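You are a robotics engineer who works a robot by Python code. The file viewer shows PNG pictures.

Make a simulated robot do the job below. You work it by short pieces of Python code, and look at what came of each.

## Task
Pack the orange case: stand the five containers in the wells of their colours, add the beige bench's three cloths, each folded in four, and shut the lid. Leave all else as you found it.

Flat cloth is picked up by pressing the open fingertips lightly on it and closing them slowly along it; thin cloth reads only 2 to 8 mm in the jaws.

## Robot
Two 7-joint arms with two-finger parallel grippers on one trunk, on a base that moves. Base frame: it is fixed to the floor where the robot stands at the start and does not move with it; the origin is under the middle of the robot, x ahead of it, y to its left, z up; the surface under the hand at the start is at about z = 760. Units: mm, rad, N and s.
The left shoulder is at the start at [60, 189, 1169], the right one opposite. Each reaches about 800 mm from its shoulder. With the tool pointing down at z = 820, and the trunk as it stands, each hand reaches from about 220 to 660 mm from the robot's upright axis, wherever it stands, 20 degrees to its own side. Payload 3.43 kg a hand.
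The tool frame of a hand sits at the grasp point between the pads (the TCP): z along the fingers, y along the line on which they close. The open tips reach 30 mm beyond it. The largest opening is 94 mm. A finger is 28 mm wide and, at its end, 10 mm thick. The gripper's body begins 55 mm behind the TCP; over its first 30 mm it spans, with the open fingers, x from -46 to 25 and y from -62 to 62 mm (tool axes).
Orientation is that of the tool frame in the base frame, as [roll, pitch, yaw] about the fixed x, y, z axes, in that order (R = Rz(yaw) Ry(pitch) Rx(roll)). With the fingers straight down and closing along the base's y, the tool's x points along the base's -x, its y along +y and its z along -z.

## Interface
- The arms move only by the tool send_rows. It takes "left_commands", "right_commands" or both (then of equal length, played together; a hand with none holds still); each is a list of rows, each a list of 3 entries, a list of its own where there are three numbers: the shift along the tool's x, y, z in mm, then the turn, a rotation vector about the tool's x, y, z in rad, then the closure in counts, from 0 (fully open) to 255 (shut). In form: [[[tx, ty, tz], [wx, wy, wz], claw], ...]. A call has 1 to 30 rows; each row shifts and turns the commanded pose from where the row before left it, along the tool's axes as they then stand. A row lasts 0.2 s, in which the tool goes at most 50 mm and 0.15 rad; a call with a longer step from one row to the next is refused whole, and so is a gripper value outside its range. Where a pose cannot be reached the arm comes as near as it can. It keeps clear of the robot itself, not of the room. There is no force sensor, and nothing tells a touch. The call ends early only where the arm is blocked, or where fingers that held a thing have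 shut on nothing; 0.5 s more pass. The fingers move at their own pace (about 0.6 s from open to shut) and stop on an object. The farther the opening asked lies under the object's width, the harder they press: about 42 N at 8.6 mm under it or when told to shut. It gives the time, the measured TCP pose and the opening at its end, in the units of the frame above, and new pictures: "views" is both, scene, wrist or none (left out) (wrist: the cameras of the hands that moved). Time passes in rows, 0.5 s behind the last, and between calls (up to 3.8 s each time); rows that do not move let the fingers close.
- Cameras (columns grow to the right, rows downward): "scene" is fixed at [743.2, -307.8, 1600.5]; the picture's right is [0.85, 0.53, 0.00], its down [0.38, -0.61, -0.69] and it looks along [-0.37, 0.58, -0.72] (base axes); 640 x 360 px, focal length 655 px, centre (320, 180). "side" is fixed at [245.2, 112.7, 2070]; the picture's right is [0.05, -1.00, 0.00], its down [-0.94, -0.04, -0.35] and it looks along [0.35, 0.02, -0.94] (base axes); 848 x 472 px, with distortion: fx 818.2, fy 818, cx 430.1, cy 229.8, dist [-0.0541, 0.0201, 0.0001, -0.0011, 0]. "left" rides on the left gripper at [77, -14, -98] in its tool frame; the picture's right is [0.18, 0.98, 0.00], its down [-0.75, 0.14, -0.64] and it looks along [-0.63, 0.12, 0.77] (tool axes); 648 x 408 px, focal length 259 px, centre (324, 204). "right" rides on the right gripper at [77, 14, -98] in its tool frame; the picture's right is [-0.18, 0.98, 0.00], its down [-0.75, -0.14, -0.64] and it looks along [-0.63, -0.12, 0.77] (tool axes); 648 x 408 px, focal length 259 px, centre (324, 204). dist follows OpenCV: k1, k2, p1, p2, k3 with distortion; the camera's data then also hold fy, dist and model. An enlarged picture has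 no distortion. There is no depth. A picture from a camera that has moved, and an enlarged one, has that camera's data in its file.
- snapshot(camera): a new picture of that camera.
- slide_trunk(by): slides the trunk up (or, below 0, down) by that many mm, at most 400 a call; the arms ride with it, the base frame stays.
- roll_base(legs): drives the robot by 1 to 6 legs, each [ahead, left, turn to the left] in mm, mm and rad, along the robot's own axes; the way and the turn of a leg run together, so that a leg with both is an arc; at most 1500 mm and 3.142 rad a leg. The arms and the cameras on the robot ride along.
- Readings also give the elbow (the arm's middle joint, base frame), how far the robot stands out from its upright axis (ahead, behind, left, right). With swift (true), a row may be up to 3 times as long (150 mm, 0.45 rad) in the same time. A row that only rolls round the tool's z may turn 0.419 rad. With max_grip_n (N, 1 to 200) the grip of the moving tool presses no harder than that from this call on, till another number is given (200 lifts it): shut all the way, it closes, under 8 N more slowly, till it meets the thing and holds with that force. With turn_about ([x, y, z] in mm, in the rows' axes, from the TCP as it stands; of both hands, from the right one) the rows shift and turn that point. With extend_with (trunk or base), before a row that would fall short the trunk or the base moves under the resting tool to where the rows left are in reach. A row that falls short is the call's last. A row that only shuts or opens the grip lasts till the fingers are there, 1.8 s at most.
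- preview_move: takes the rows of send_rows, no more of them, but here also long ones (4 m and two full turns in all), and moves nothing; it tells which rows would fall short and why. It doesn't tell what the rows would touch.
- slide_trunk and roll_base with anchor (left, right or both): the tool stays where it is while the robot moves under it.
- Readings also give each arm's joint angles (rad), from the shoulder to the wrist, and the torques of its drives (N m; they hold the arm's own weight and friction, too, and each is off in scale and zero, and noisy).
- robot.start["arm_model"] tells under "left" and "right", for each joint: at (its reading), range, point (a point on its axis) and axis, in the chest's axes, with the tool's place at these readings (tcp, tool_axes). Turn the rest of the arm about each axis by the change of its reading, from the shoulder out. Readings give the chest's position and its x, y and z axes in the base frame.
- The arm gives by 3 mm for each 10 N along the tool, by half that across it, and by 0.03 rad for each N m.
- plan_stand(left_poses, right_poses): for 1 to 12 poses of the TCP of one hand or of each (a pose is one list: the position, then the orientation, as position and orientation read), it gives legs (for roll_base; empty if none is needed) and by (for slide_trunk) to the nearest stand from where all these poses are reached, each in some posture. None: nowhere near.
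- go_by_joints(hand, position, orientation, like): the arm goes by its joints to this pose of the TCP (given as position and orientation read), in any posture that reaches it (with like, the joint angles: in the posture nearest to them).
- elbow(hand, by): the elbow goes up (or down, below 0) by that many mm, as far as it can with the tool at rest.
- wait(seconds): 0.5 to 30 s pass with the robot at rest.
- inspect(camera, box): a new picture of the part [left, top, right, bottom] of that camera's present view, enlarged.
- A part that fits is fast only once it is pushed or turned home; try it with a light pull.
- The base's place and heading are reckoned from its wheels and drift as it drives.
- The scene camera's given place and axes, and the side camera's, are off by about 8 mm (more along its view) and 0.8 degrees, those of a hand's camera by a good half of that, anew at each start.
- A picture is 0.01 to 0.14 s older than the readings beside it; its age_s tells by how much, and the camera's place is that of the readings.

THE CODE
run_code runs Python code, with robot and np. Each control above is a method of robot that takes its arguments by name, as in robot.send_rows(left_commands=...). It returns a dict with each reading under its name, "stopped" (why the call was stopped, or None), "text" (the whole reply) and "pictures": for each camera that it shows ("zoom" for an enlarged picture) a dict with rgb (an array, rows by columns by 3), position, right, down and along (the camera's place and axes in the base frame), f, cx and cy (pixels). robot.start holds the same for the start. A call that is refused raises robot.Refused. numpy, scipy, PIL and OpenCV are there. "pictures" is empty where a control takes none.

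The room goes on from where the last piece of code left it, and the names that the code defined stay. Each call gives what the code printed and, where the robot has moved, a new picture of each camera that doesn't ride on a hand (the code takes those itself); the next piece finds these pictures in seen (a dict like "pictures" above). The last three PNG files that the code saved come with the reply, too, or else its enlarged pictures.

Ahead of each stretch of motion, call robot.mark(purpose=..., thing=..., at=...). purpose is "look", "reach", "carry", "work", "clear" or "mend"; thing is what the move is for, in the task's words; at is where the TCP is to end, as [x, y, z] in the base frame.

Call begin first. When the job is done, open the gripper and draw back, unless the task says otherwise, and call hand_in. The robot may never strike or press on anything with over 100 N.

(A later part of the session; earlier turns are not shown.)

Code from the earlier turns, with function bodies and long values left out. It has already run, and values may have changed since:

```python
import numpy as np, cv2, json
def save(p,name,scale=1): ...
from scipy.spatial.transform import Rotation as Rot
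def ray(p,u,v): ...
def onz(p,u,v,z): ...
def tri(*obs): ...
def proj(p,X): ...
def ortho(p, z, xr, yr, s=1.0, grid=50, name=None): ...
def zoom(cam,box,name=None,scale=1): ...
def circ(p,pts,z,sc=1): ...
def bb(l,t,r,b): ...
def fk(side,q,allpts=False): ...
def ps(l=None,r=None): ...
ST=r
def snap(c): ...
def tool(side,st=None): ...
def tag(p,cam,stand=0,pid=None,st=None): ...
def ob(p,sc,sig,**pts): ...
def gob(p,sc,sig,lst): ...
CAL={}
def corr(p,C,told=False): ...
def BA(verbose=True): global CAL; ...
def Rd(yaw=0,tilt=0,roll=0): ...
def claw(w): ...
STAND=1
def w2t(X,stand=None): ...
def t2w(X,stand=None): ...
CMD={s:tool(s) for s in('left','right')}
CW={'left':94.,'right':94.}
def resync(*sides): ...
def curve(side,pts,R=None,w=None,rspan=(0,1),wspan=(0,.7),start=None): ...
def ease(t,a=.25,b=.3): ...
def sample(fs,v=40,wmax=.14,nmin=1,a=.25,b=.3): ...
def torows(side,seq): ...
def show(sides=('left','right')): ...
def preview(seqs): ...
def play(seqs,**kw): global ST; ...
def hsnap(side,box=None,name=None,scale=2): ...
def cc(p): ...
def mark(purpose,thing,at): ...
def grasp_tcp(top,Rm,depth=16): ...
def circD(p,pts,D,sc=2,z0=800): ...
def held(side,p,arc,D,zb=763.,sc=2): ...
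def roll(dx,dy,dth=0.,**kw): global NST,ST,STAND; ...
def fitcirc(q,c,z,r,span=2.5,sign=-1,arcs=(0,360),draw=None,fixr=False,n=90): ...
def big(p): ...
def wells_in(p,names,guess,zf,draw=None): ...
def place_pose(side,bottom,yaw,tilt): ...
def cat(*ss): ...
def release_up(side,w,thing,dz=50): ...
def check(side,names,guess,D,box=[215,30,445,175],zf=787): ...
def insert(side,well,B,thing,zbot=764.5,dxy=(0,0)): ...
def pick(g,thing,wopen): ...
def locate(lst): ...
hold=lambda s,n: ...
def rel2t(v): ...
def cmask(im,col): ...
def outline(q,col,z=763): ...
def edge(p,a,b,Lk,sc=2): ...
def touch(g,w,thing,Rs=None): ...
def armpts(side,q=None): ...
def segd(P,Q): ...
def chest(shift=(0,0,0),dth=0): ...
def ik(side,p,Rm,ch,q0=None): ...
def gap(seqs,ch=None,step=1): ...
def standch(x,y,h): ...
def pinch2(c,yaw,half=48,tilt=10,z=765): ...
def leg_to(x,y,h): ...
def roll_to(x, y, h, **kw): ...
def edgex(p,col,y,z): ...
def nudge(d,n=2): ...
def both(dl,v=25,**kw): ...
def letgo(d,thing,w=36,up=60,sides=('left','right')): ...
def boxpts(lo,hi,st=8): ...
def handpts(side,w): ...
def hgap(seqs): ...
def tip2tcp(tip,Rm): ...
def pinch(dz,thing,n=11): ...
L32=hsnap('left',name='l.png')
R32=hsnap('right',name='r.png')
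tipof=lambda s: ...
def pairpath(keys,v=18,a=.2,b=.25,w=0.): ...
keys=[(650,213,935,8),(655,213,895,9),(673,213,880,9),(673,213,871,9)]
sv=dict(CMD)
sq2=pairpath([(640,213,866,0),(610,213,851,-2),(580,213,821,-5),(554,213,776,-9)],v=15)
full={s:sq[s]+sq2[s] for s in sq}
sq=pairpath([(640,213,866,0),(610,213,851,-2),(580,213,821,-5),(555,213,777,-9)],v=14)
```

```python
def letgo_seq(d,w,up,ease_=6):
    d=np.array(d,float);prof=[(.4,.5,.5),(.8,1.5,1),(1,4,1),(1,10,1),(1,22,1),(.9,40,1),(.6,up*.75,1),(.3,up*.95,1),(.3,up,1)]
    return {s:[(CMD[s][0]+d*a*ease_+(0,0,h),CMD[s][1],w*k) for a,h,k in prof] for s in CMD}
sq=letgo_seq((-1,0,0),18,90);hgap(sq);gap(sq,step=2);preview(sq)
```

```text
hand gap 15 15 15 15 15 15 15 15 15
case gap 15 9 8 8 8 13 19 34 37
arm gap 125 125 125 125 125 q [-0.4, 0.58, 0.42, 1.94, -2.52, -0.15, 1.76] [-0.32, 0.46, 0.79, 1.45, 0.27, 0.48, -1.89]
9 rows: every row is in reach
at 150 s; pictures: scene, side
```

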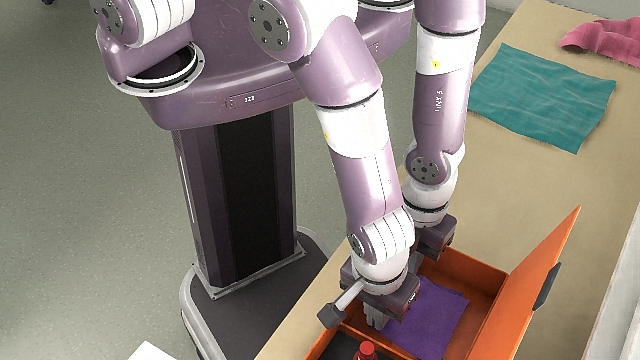

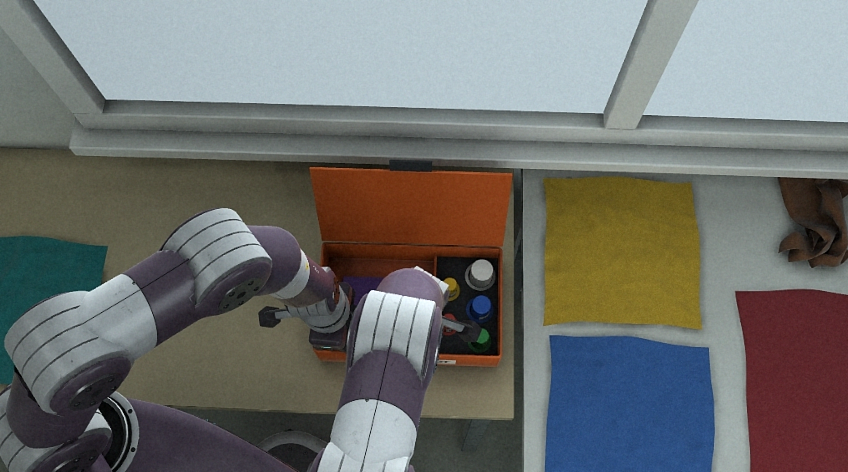

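```python
def spread(sq,amt=10):
    for s,sg in(('left',1),('right',-1)):
        n=len(sq[s]);sq[s]=[(p+(0,sg*amt*np.clip((i-3)/(n-4),0,1),0),Rm,w) for i,(p,Rm,w) in enumerate(sq[s])]
    return sq
sq=spread(letgo_seq((-1,0,0),18,90));hgap(sq)
mark('clear','the purple cloth',sq['left'][-1][0]);play(sq)
L35=hsnap('left',name='l.png');R35=hsnap('right',name='r.png')
```

```text
hand gap 15 15 15 15 19 23 27 31 35
case gap 15 9 8 8 8 13 19 34 37
left [544.7 261.1 897.4] err [1.8 0.  1. ] rot [ -4.2 -19.5   2.8] w 18.3 q [-0.389, 0.569, 0.408, 1.988, -2.36, -0.103, 1.581] tq [0.01, -9.2, -6.63, -1.35, -0.08, -0.01, -0.01]
right [538.4 148.4 897.3] err [-0.5  0.1  0.1] rot [-0.   2.  -0.4] w 18.6 q [-0.291, 0.456, 0.789, 1.44, 0.267, 0.485, -1.915] tq [-0.05, -16.26, -9.64, -2.65, 0.07, 0.02, 0.01]
t 152.4 chest [199.4, 394.8, 1168.1] stopped None
at 152 s; pictures: scene, side, l.png, r.png
```

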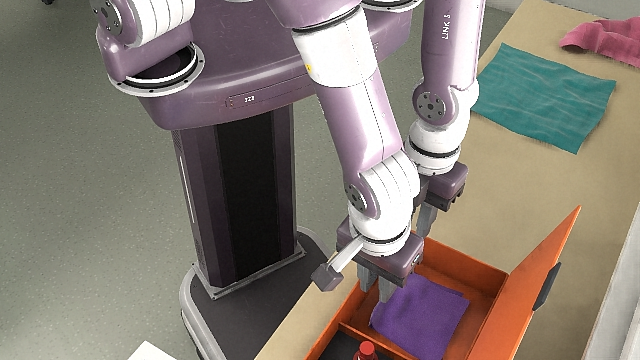

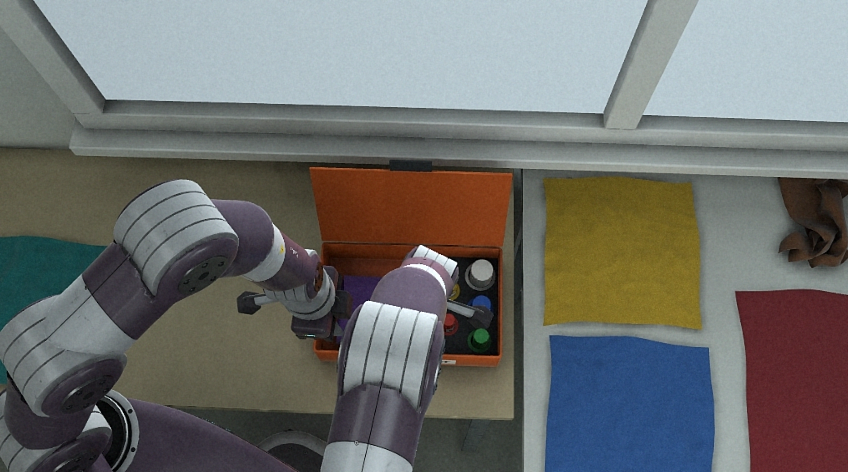

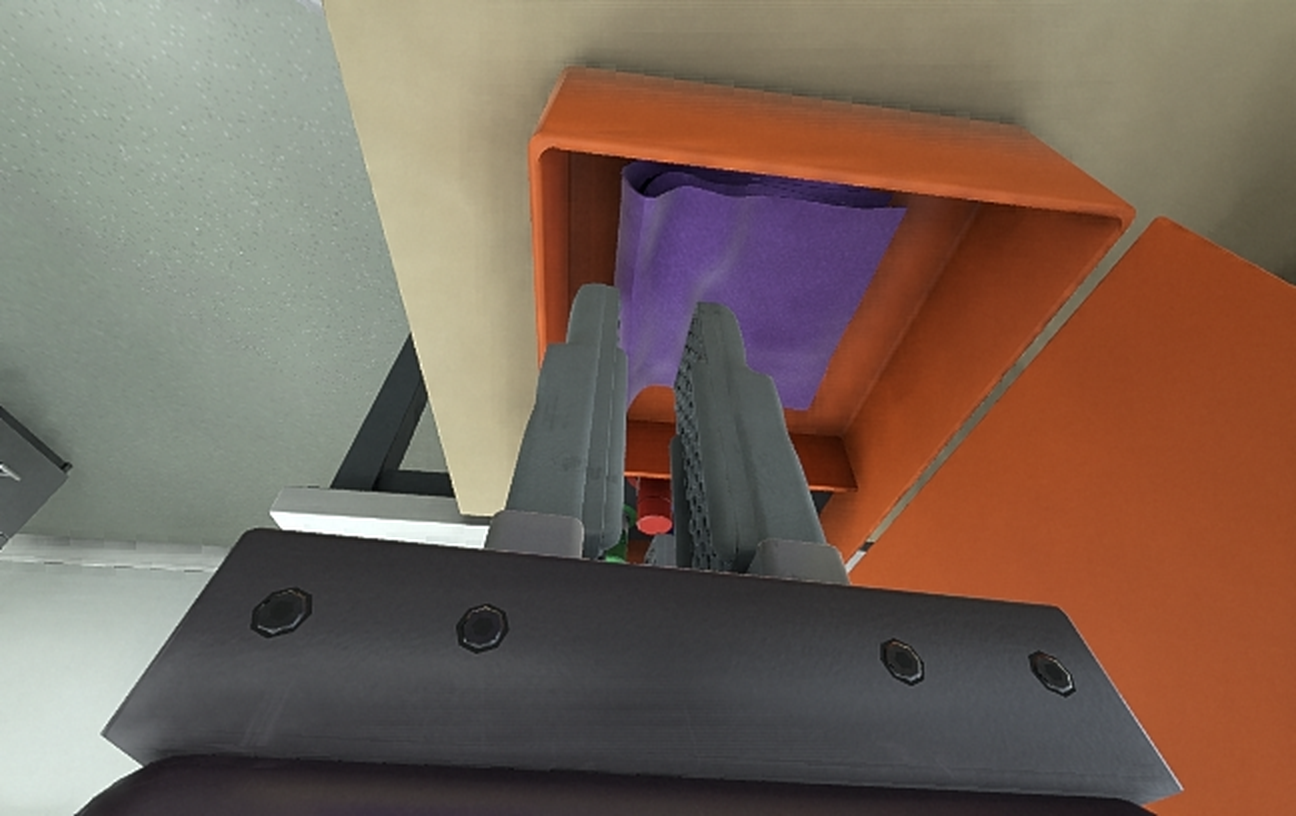

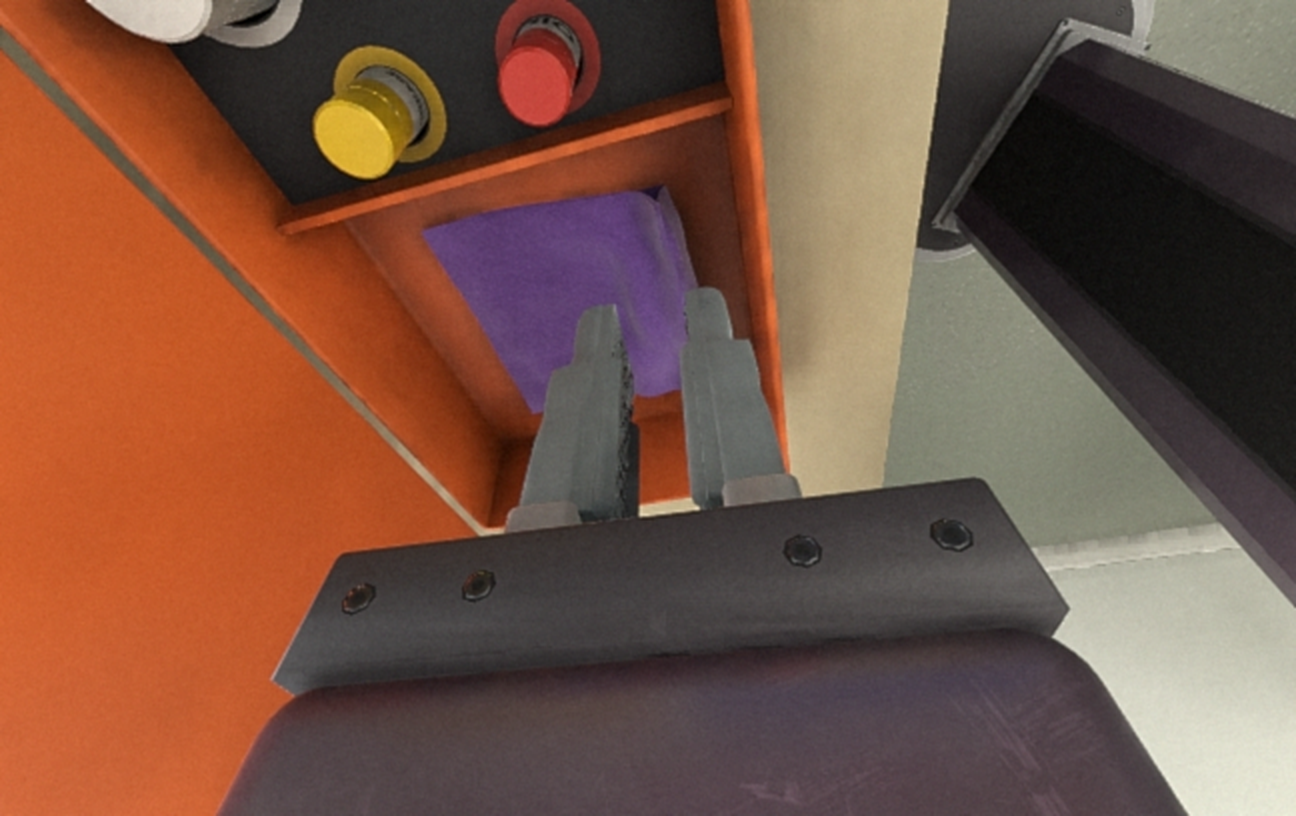

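```python
L35z=hsnap('left',[280,60,480,220],'l.png');R35z=hsnap('right',[190,70,390,220],'r.png');SC35=tag(zoom('scene',[330,240,530,360],'z1.png',2),'scene')
```

```text
at 152 s; pictures: l.png, r.png, z1.png
```

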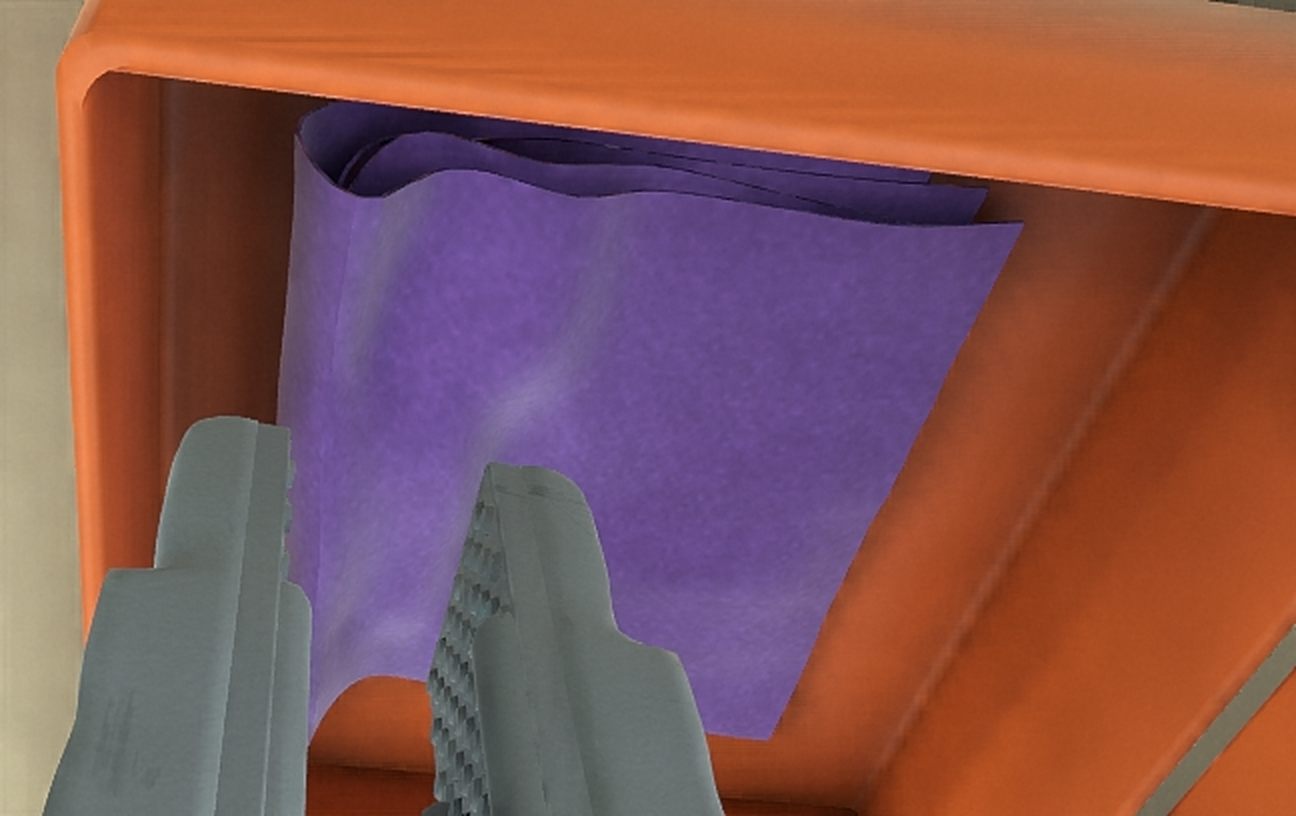

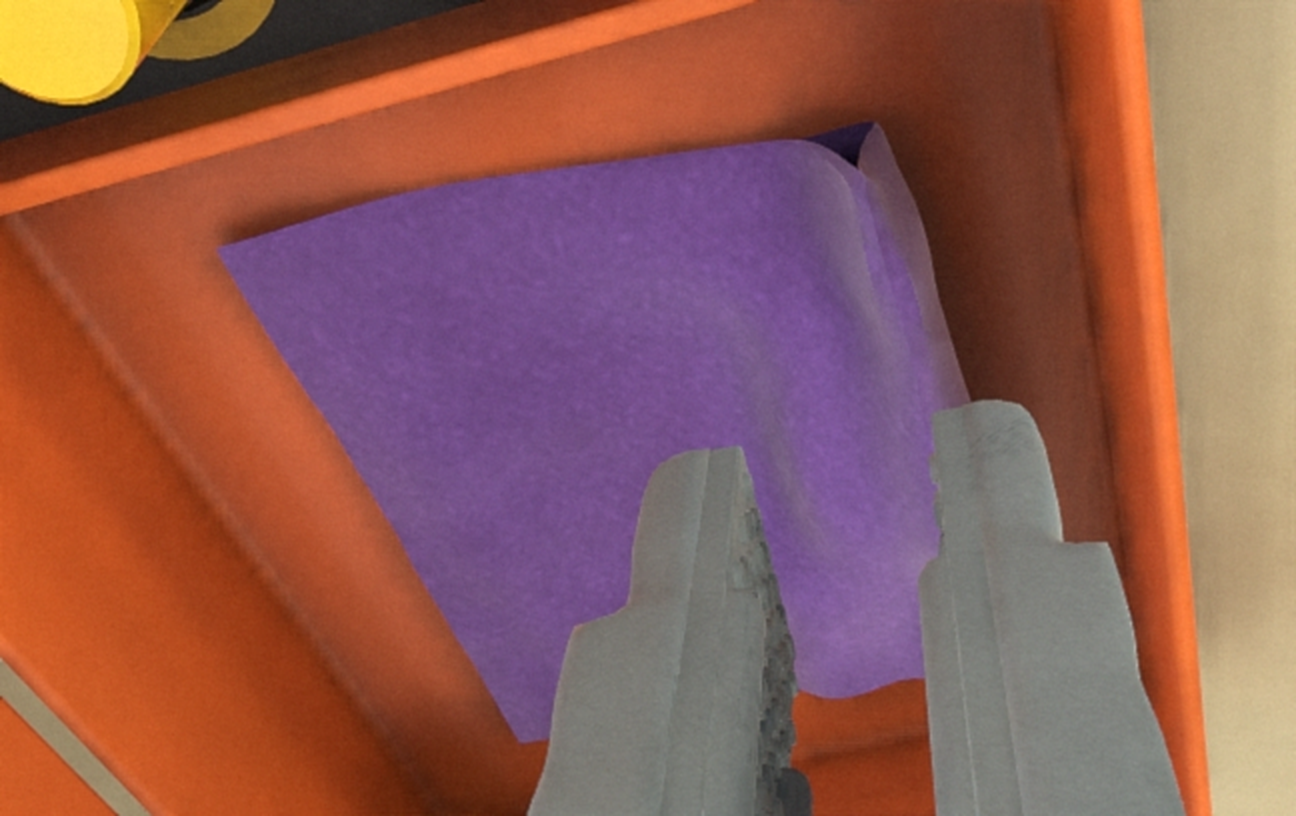

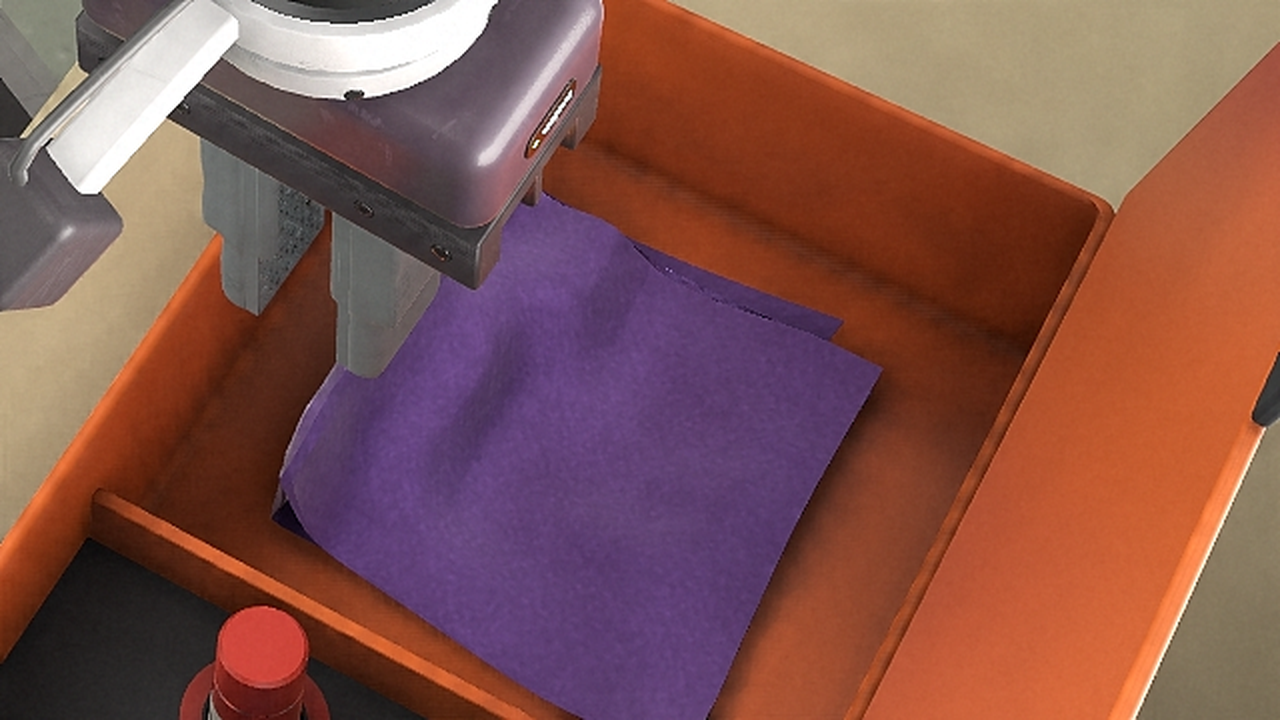

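```python
ql,qr,qs=corr(L35z,CAL),corr(R35z,CAL),corr(SC35,CAL)
print('far R',tri((qr,218/2,246/2),(ql,770/2,740/2)))
print('far L',tri((qr,520/2,742/2),(ql,1024/2,222/2),(qs,882/2,369/2)))
print('fin top',tri((qr,858/2,165/2),(qs,280/2,485/2)),tri((qr,858/2,165/2),(ql,310/2,738/2)))
print('fin base',tri((qr,876/2,122/2),(qs,273/2,516/2)))
print('loop top L',tri((qr,835/2,697/2),(ql,378/2,197/2)))
print('lower corner',onz(ql,988/2,187/2,767),onz(qs,843/2,321/2,767),onz(ql,930/2,178/2,766))
```

```text
far R (array([658. , 150.2, 772.8]), [3.4, 3.4])
far L (array([655.5, 271.4, 774.6]), [2.2, 2.7, 1.6])
fin top (array([548.8, 154.3, 788. ]), [0.6, 0.6]) (array([553.1, 154.5, 789.3]), [4.2, 4.2])
fin base (array([546.1, 158.8, 765.3]), [0.6, 0.6])
loop top L (array([567.7, 265.6, 784.8]), [11.5, 11.5])
lower corner [654.4 273.  767. ] [640.5 282.8 767. ] [645.  272.8 766. ]
at 152 s; pictures: none, as the robot has not moved
```

```python
def roll_world(x,y,h):
    t=w2t([x,y,0]);roll_to(t[0],t[1],h-CAL['st_%s'%STAND][2])
mark('reach','the teal cloth',w2t([685,812,792]))
roll_world(180,905,-.45);show()
L36=hsnap('left',name='l.png');R36=hsnap('right',name='r.png');Zp=zoom('side',[300,230,520,375],'z1.png',1.4)
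```

```text
base [189.1 915.6  -0.5] stopped None t 155.8
heading -0.498
left [540.4 782.3 897.3] err [0. 0. 0.] rot [0. 0. 0.] w 18.3 q [-0.389, 0.571, 0.408, 1.988, -2.361, -0.103, 1.583] tq [0.49, -9.14, -6.81, -1.43, -0.08, 0.0, -0.04]
right [534.2 670.2 897.6] err [0. 0. 0.] rot [0. 0. 0.] w 18.6 q [-0.293, 0.456, 0.789, 1.44, 0.265, 0.485, -1.913] tq [0.21, -16.2, -10.0, -2.78, -0.01, 0.08, 0.04]
t 155.8 chest [195.6, 916.5, 1168.2] stopped None
at 156 s; pictures: scene, side, l.png, r.png, z1.png
```

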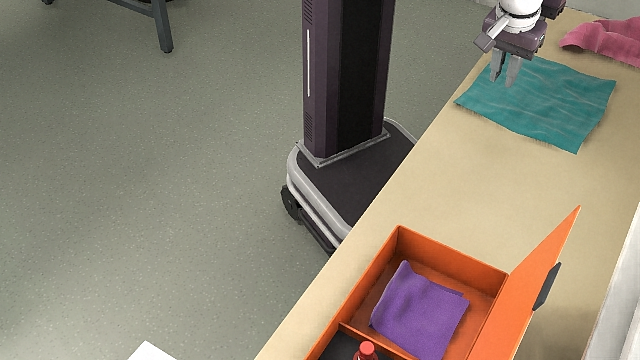

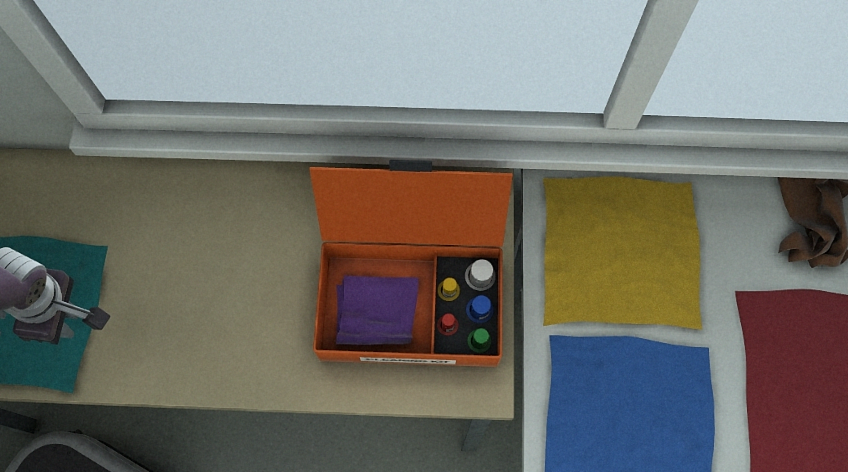

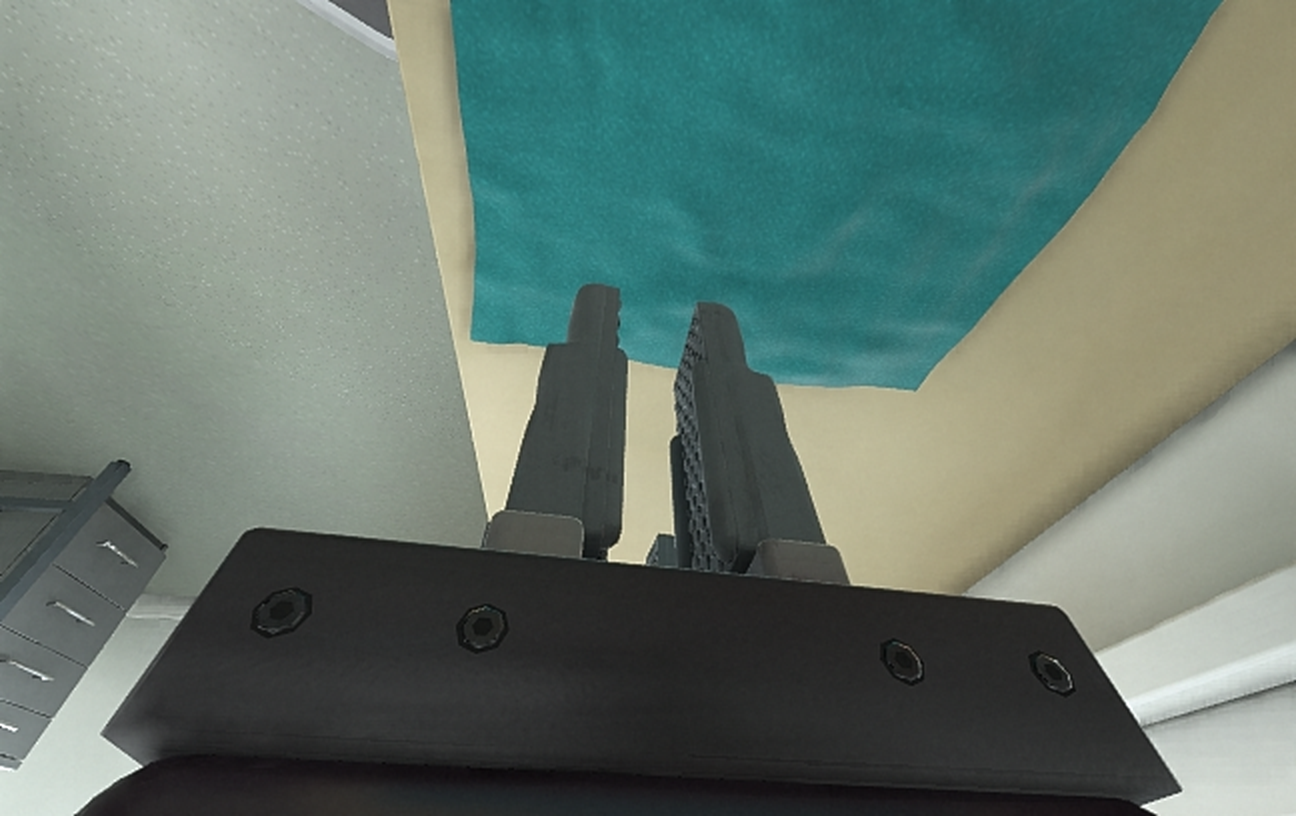

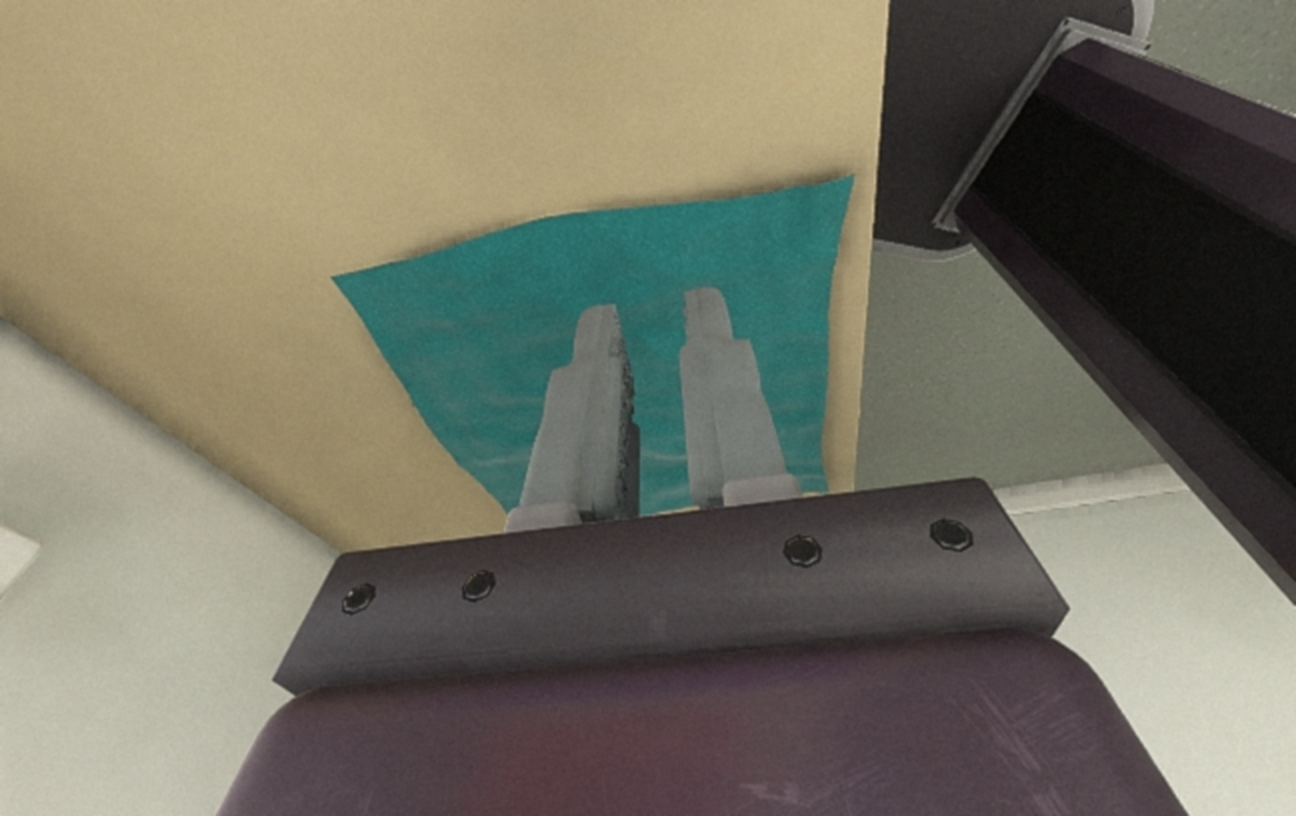

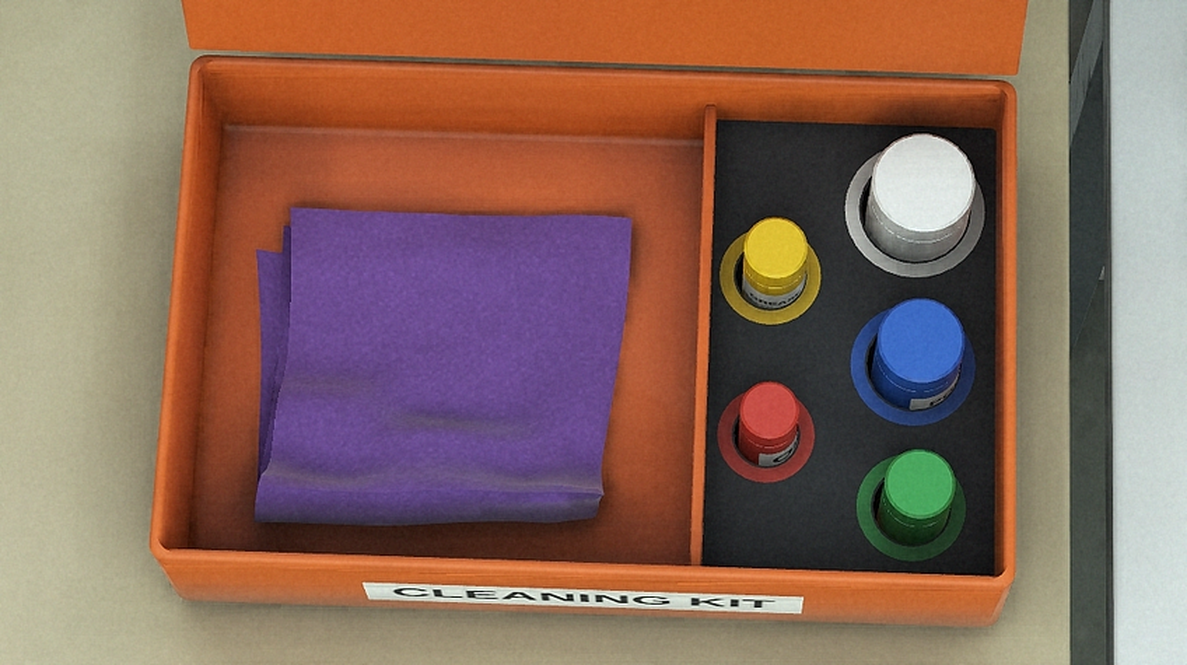

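```python
locate([(L36,2,'tNR',470,340),(L36,2,'tFR',917,391),(R36,2,'tFR',330,276),(R36,2,'tNR',854,175)])
tn=w2t((CAL['X_tNR']+CAL['X_tNL'])/2);tf=w2t((CAL['X_tFR']+CAL['X_tFL'])/2);d=tf-tn;tyaw=np.degrees(np.arctan2(d[1],d[0]));RP=Rd(tyaw);print(tn,tf,tyaw)
pn=np.r_[tn[:2]+(21,0),791];pf=np.r_[tf[:2]+(-9,0),790]
sq=sample({'left':curve('left',[(610,815,895),pf+(-10,0,75),pf+(0,0,45)],RP,36,rspan=(.15,1)),'right':curve('right',[(470,670,895),pn+(-5,-50,80),pn+(0,0,45)],RP,36)},v=30)
sq['right']=hold('right',2)+sq['right']
hgap(sq);gap(sq,step=3);preview(sq)
```

```text
stand 8 [-17.7  -6.2] 0.0334 res [-2.9 -3.4 -2.5 -4.3 -1.7 -0.4 -4.2 -2.7] true base [171.4 909.4   0. ] -0.4646198510185585
[459.2 814.4 763.1] [709.6 796.5 763.3] -4.0978915537929606
hand gap 36 40 45 52 63 78 87 96 103 103 101 88 75 69 67 68 70 72 73 73
case gap 295 295 295 296 298 305 317 335 356 374 386 399 412 425 438 451 453 454 454 454
arm gap 147 164 199 208/9 201/24 168/47 149/50 147/50 q [-0.06, 1.21, -0.22, 1.9, -2.52, -0.18, 3.0] [-0.78, 0.74, 0.49, 1.78, -0.0, 0.12, 0.35]
20 rows: left hand would fall short: row 9, 10, 11, 12, 13, 14, 15, 17 (row 9: joint 5 at its end (1 is at the shoulder); short by 8.0 mm and 0.087 rad; another posture of the arm reaches the last pose; with extend_with the robot looks for a place from which the rows are in reach)
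at 156 s; pictures: scene, side
```

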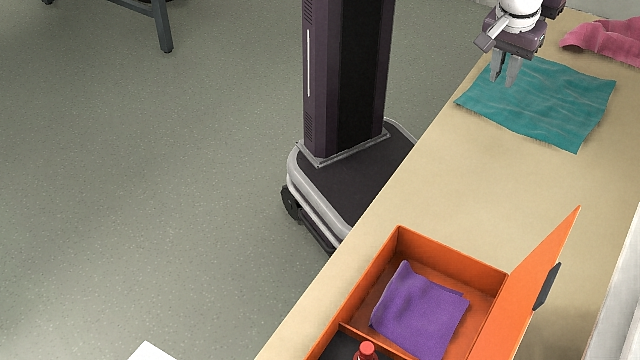

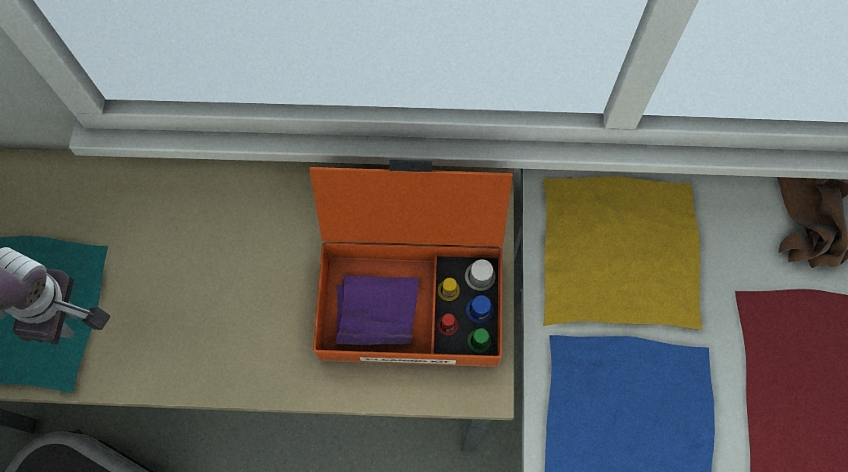

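```python
hf=pf+(0,0,50);q1,e,_=ik('left',hf,RP,chest(),[-.14,1.15,-.03,1.58,0,.43,.6]);print(np.round(q1,3).tolist(),e)
q0=np.array(ST['left_joint angles']);c,A=chest();seq=[]
for t in np.linspace(0,1,12):
    T=fk('left',q0+(q1-q0)*t);seq.append((c+A@T[:3,3],A@T[:3,:3],18))
print(np.array([s[0] for s in seq]).round());hgap({'left':seq})
eul=Rot.from_matrix(RP).as_euler('xyz');print(eul)
```

```text
[-0.12, 1.13, -0.025, 1.606, -0.0, 0.429, 0.545] 0.00022119910274368256
[[540. 782. 898.]
 [568. 770. 895.]
 [597. 764. 892.]
 [624. 764. 889.]
 [648. 768. 886.]
 [668. 775. 881.]
 [684. 784. 875.]
 [694. 792. 869.]
 [700. 799. 862.]
 [702. 803. 854.]
 [702. 802. 846.]
 [701. 796. 840.]]
hand gap 34 25 33 35 51 65 73 83 93 98 88 80
case gap 295 295 295 295 295 295 295 295 295 295 295 295
[3.1 0.  3.1]
at 156 s; pictures: none, as the robot has not moved
```

```python
mark('reach','the teal cloth',pf)
ST=robot.go_by_joints(hand='left',position=[float(x) for x in hf],orientation=[float(x) for x in eul],like=[float(x) for x in q1])
CMD['left']=(hf,RP);show(['left'])
sq=sample({'left':curve('left',[hf+(0,0,-5)],RP,38),'right':curve('right',[(480,700,890),pn+(-3,-30,70),pn+(0,0,45)],RP,38)},v=32)
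hgap(sq);gap(sq,step=3)
if not ST['stopped']:
    mark('reach','the teal cloth',pn);play(sq)
    L37=hsnap('left',name='l.png');R37=hsnap('right',name='r.png')
```

```text
left [700.6 796.8 839.9] err [-0.   0.3 -0.1] rot [ 1.4 -2.1 -2.1] w 18.3 q [-0.122, 1.124, -0.019, 1.611, -0.007, 0.422, 0.552] tq [0.61, -13.66, -7.86, -2.23, -0.02, 0.04, -0.07]
t 158.6 chest [196.2, 916.0, 1168.7] stopped None
hand gap 80 80 82 84 85 83 79 75 72 71 71 72 72 73 73
case gap 297 301 311 326 346 369 389 402 415 430 445 454 454 454 454
arm gap 221 231 216 172 141 135 q [-0.12, 1.14, -0.02, 1.6, -0.0, 0.42, 0.55] [-0.78, 0.71, 0.54, 1.75, -0.01, 0.13, 0.36]
left [700.3 796.4 834.7] err [-0.3 -0.1 -0.3] rot [ 0.7  2.  -2.1] w 38.4 q [-0.122, 1.136, -0.016, 1.6, 0.002, 0.422, 0.543] tq [0.59, -13.35, -7.91, -2.07, -0.02, 0.08, -0.07]
right [480.9 813.8 836.3] err [ 0.7 -0.6  0.3] rot [-0.6  0.   3.9] w 36.6 q [-0.773, 0.716, 0.534, 1.763, -0.003, 0.129, 0.347] tq [0.27, -17.49, -8.23, -1.3, 0.08, 0.07, 0.05]
t 162.7 chest [196.1, 916.6, 1168.7] stopped None
at 163 s; pictures: scene, side, l.png, r.png
```

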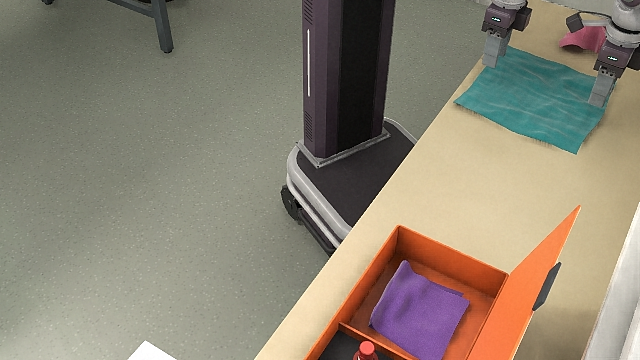

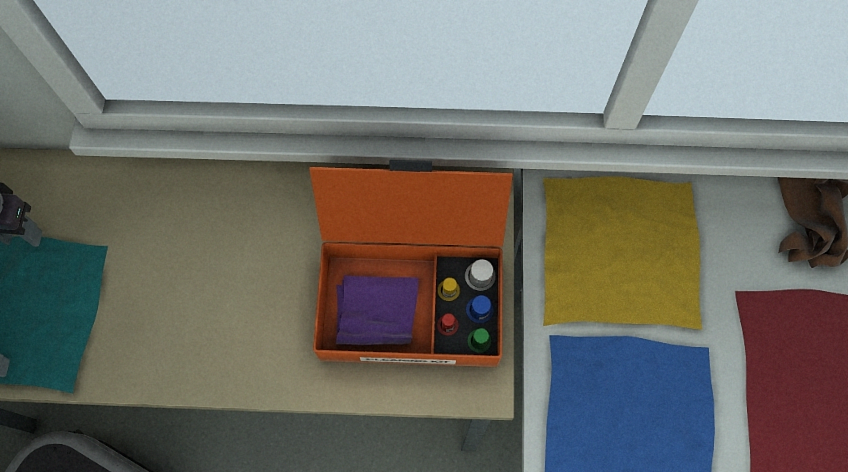

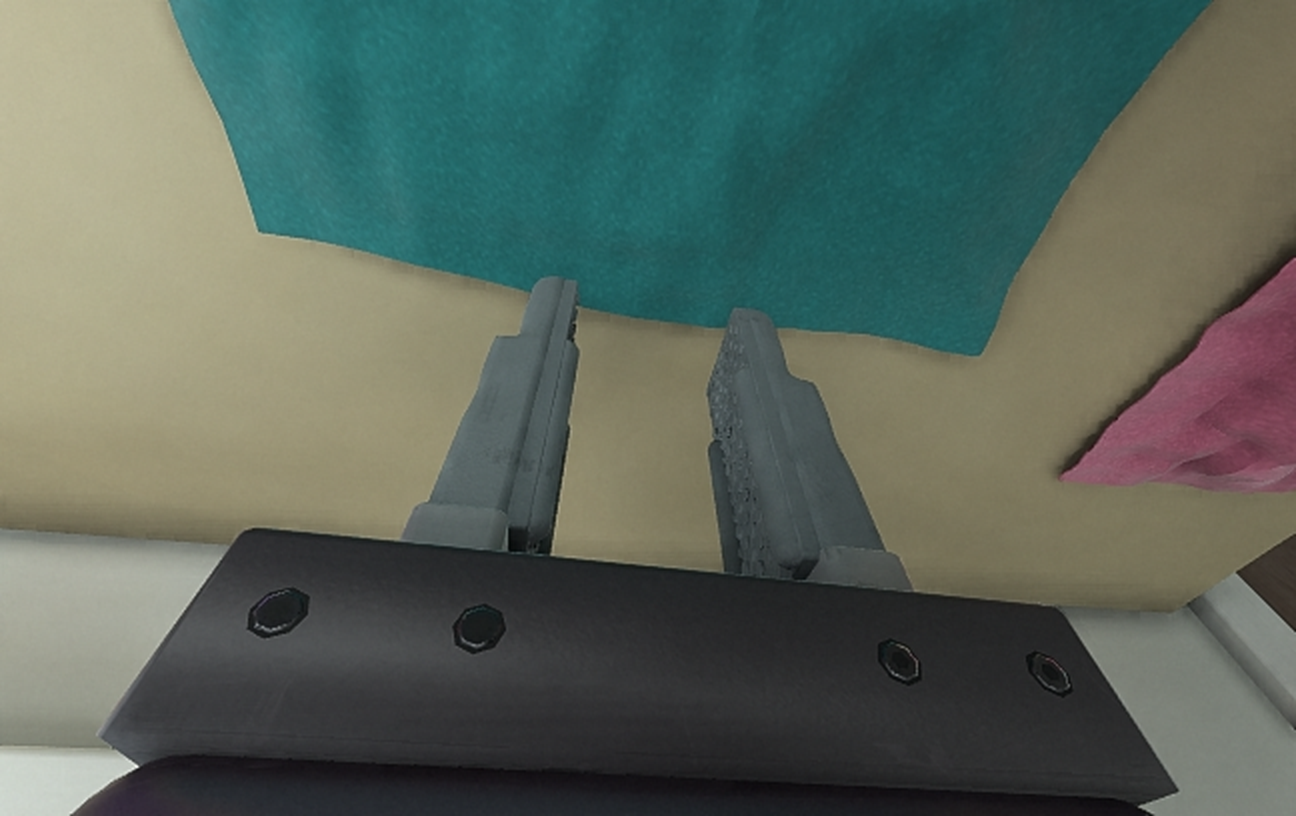

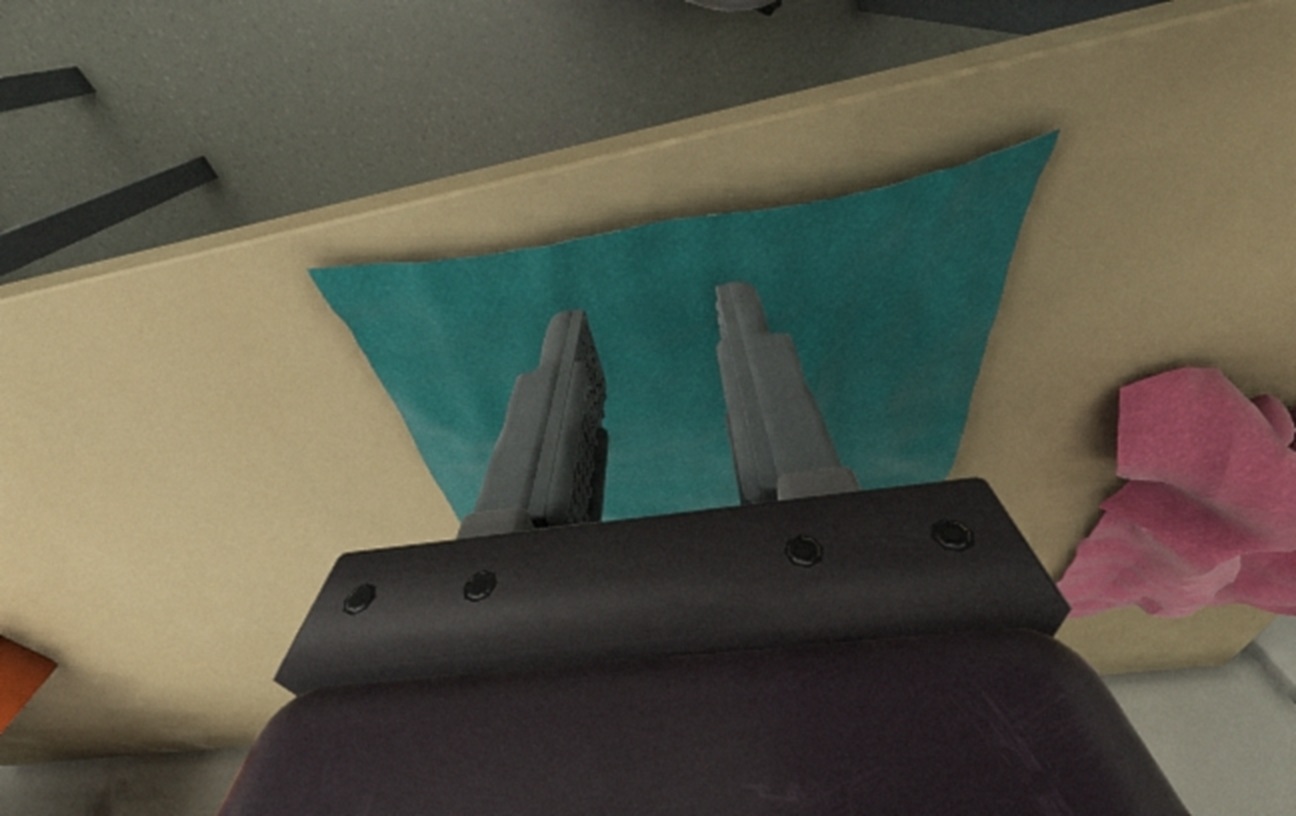

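```python
A,B=edge(L37,(258,233),(981,356),250);C,Dd=edge(R37,(308,269),(1060,129),250)
yf=(A[1]+B[1])/2;yn=(C[1]+Dd[1])/2;xf=edgex(L37,'teal',yf,761);xn=edgex(R37,'teal',yn,762.5);print(xf,yf,xn,yn)
pn=np.array([xn+15,yn,788.7]);pf=np.array([xf-15,yf,787.3])
gap({'right':[(pn,RP,38)],'left':[(pf,RP,38)]})
touch({'right':pn,'left':pf},38,'the teal cloth')
```

```text
left [700.  673.8 763. ] [720.2 924.3 763. ] len 251.3 ->z 763.8 mid [710.1 799.1 763. ]
right [447.4 692.2 763. ] [464.9 944.4 763. ] len 252.8 ->z 765.0 mid [456.1 818.3 763. ]
718.5636960110991 799.076230883343 470.7878519879252 818.305384554747
arm gap 130 q [-0.11, 1.27, -0.01, 1.5, -0.0, 0.38, 0.54] [-0.78, 0.88, 0.54, 1.64, -0.01, 0.09, 0.36]
right [486.5 817.6 790.9] err [ 0.7 -0.7  2.2] rot [ 0.4 -0.  -5.1] w 36.6 q [-0.78, 0.866, 0.546, 1.639, 0.002, 0.089, 0.356] tq [-0.17, -15.0, -6.84, -1.14, 0.11, -0.01, -0.05]
left [704.1 799.  789.6] err [ 0.5 -0.1  2.3] rot [-1.6  0.1 -2.1] w 38.4 q [-0.112, 1.258, 0.002, 1.499, 0.0, 0.38, 0.534] tq [0.42, -11.53, -6.57, -1.59, -0.05, 0.17, 0.0]
t 164.3 chest [195.4, 916.7, 1168.9] stopped None
at 164 s; pictures: scene, side
```

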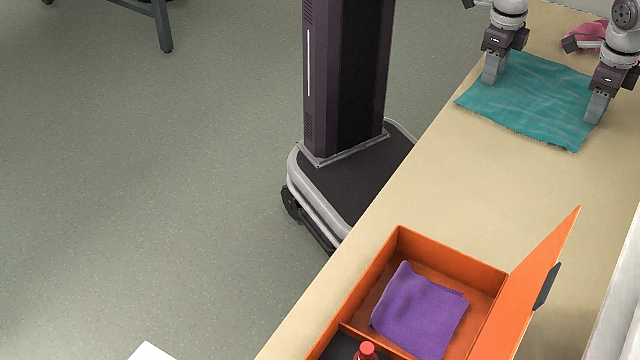

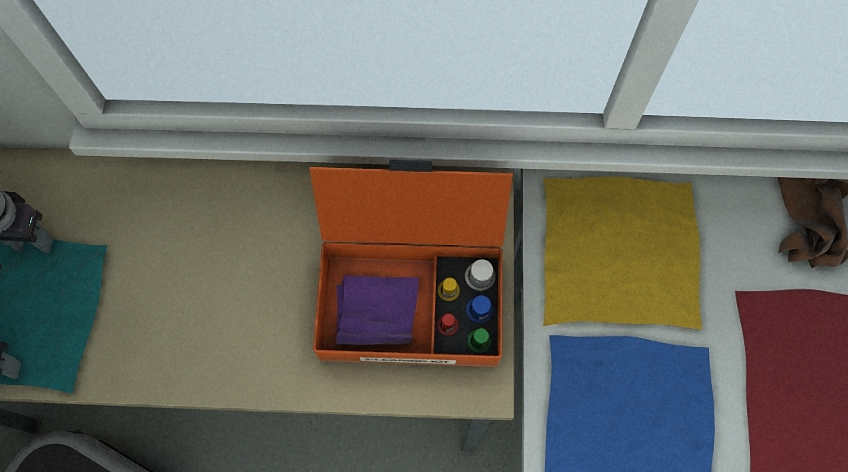

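```python
def pinch(sides,thing,n=4):
    mark('reach',thing,CMD[sides[0]][0])
    play({s:[(CMD[s][0],CMD[s][1],CW[s]*(1-(i+1)/n)) for i in range(n)] for s in sides})
pinch(['left','right'],'the teal cloth')
L38=hsnap('left',[220,100,440,230],'l.png',1.3);R38=hsnap('right',[220,100,440,230],'r.png',1.3)
if min(ST['left_grip_width'],ST['right_grip_width'])>1.4:
    sq=both([(0,0,40),(0,8,130)],v=22)
    mark('work','the teal cloth, first fold',sq['left'][-1][0]);play(sq)
    R39=hsnap('right',name='r2.png')
```

```text
left [704.  799.3 789.6] err [0.4 0.2 2.3] rot [-3.7 -1.7 -2.1] w 2.1 q [-0.11, 1.257, 0.003, 1.501, 0.005, 0.377, 0.531] tq [0.54, -11.83, -6.42, -1.49, -0.05, 0.14, -0.04]
right [486.6 817.3 791. ] err [ 0.8 -1.   2.3] rot [ 1.7  1.9 -4.1] w 2.1 q [-0.777, 0.866, 0.546, 1.639, 0.026, 0.091, 0.328] tq [0.17, -16.01, -6.96, -1.16, 0.0, -0.14, 0.0]
t 170.6 chest [195.3, 916.9, 1168.7] stopped None
left [703.8 807.  917.9] err [ 0.2 -0.1  0.6] rot [-3.6  0.3 -2.1] w 2.1 q [-0.096, 0.916, -0.023, 1.707, 0.003, 0.538, 0.517] tq [0.56, -12.95, -7.77, -2.37, -0.02, 0.02, -0.04]
right [486.5 825.  918.6] err [ 0.7 -1.3 -0.1] rot [ 3.8  2.7 -4.1] w 2.1 q [-0.799, 0.501, 0.461, 1.861, 0.01, 0.318, 0.367] tq [-0.34, -15.38, -8.82, -2.2, -0.03, 0.05, 0.04]
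t 172.8 chest [195.9, 916.8, 1168.5] stopped None
at 173 s; pictures: scene, side, l.png, r.png, r2.png
```

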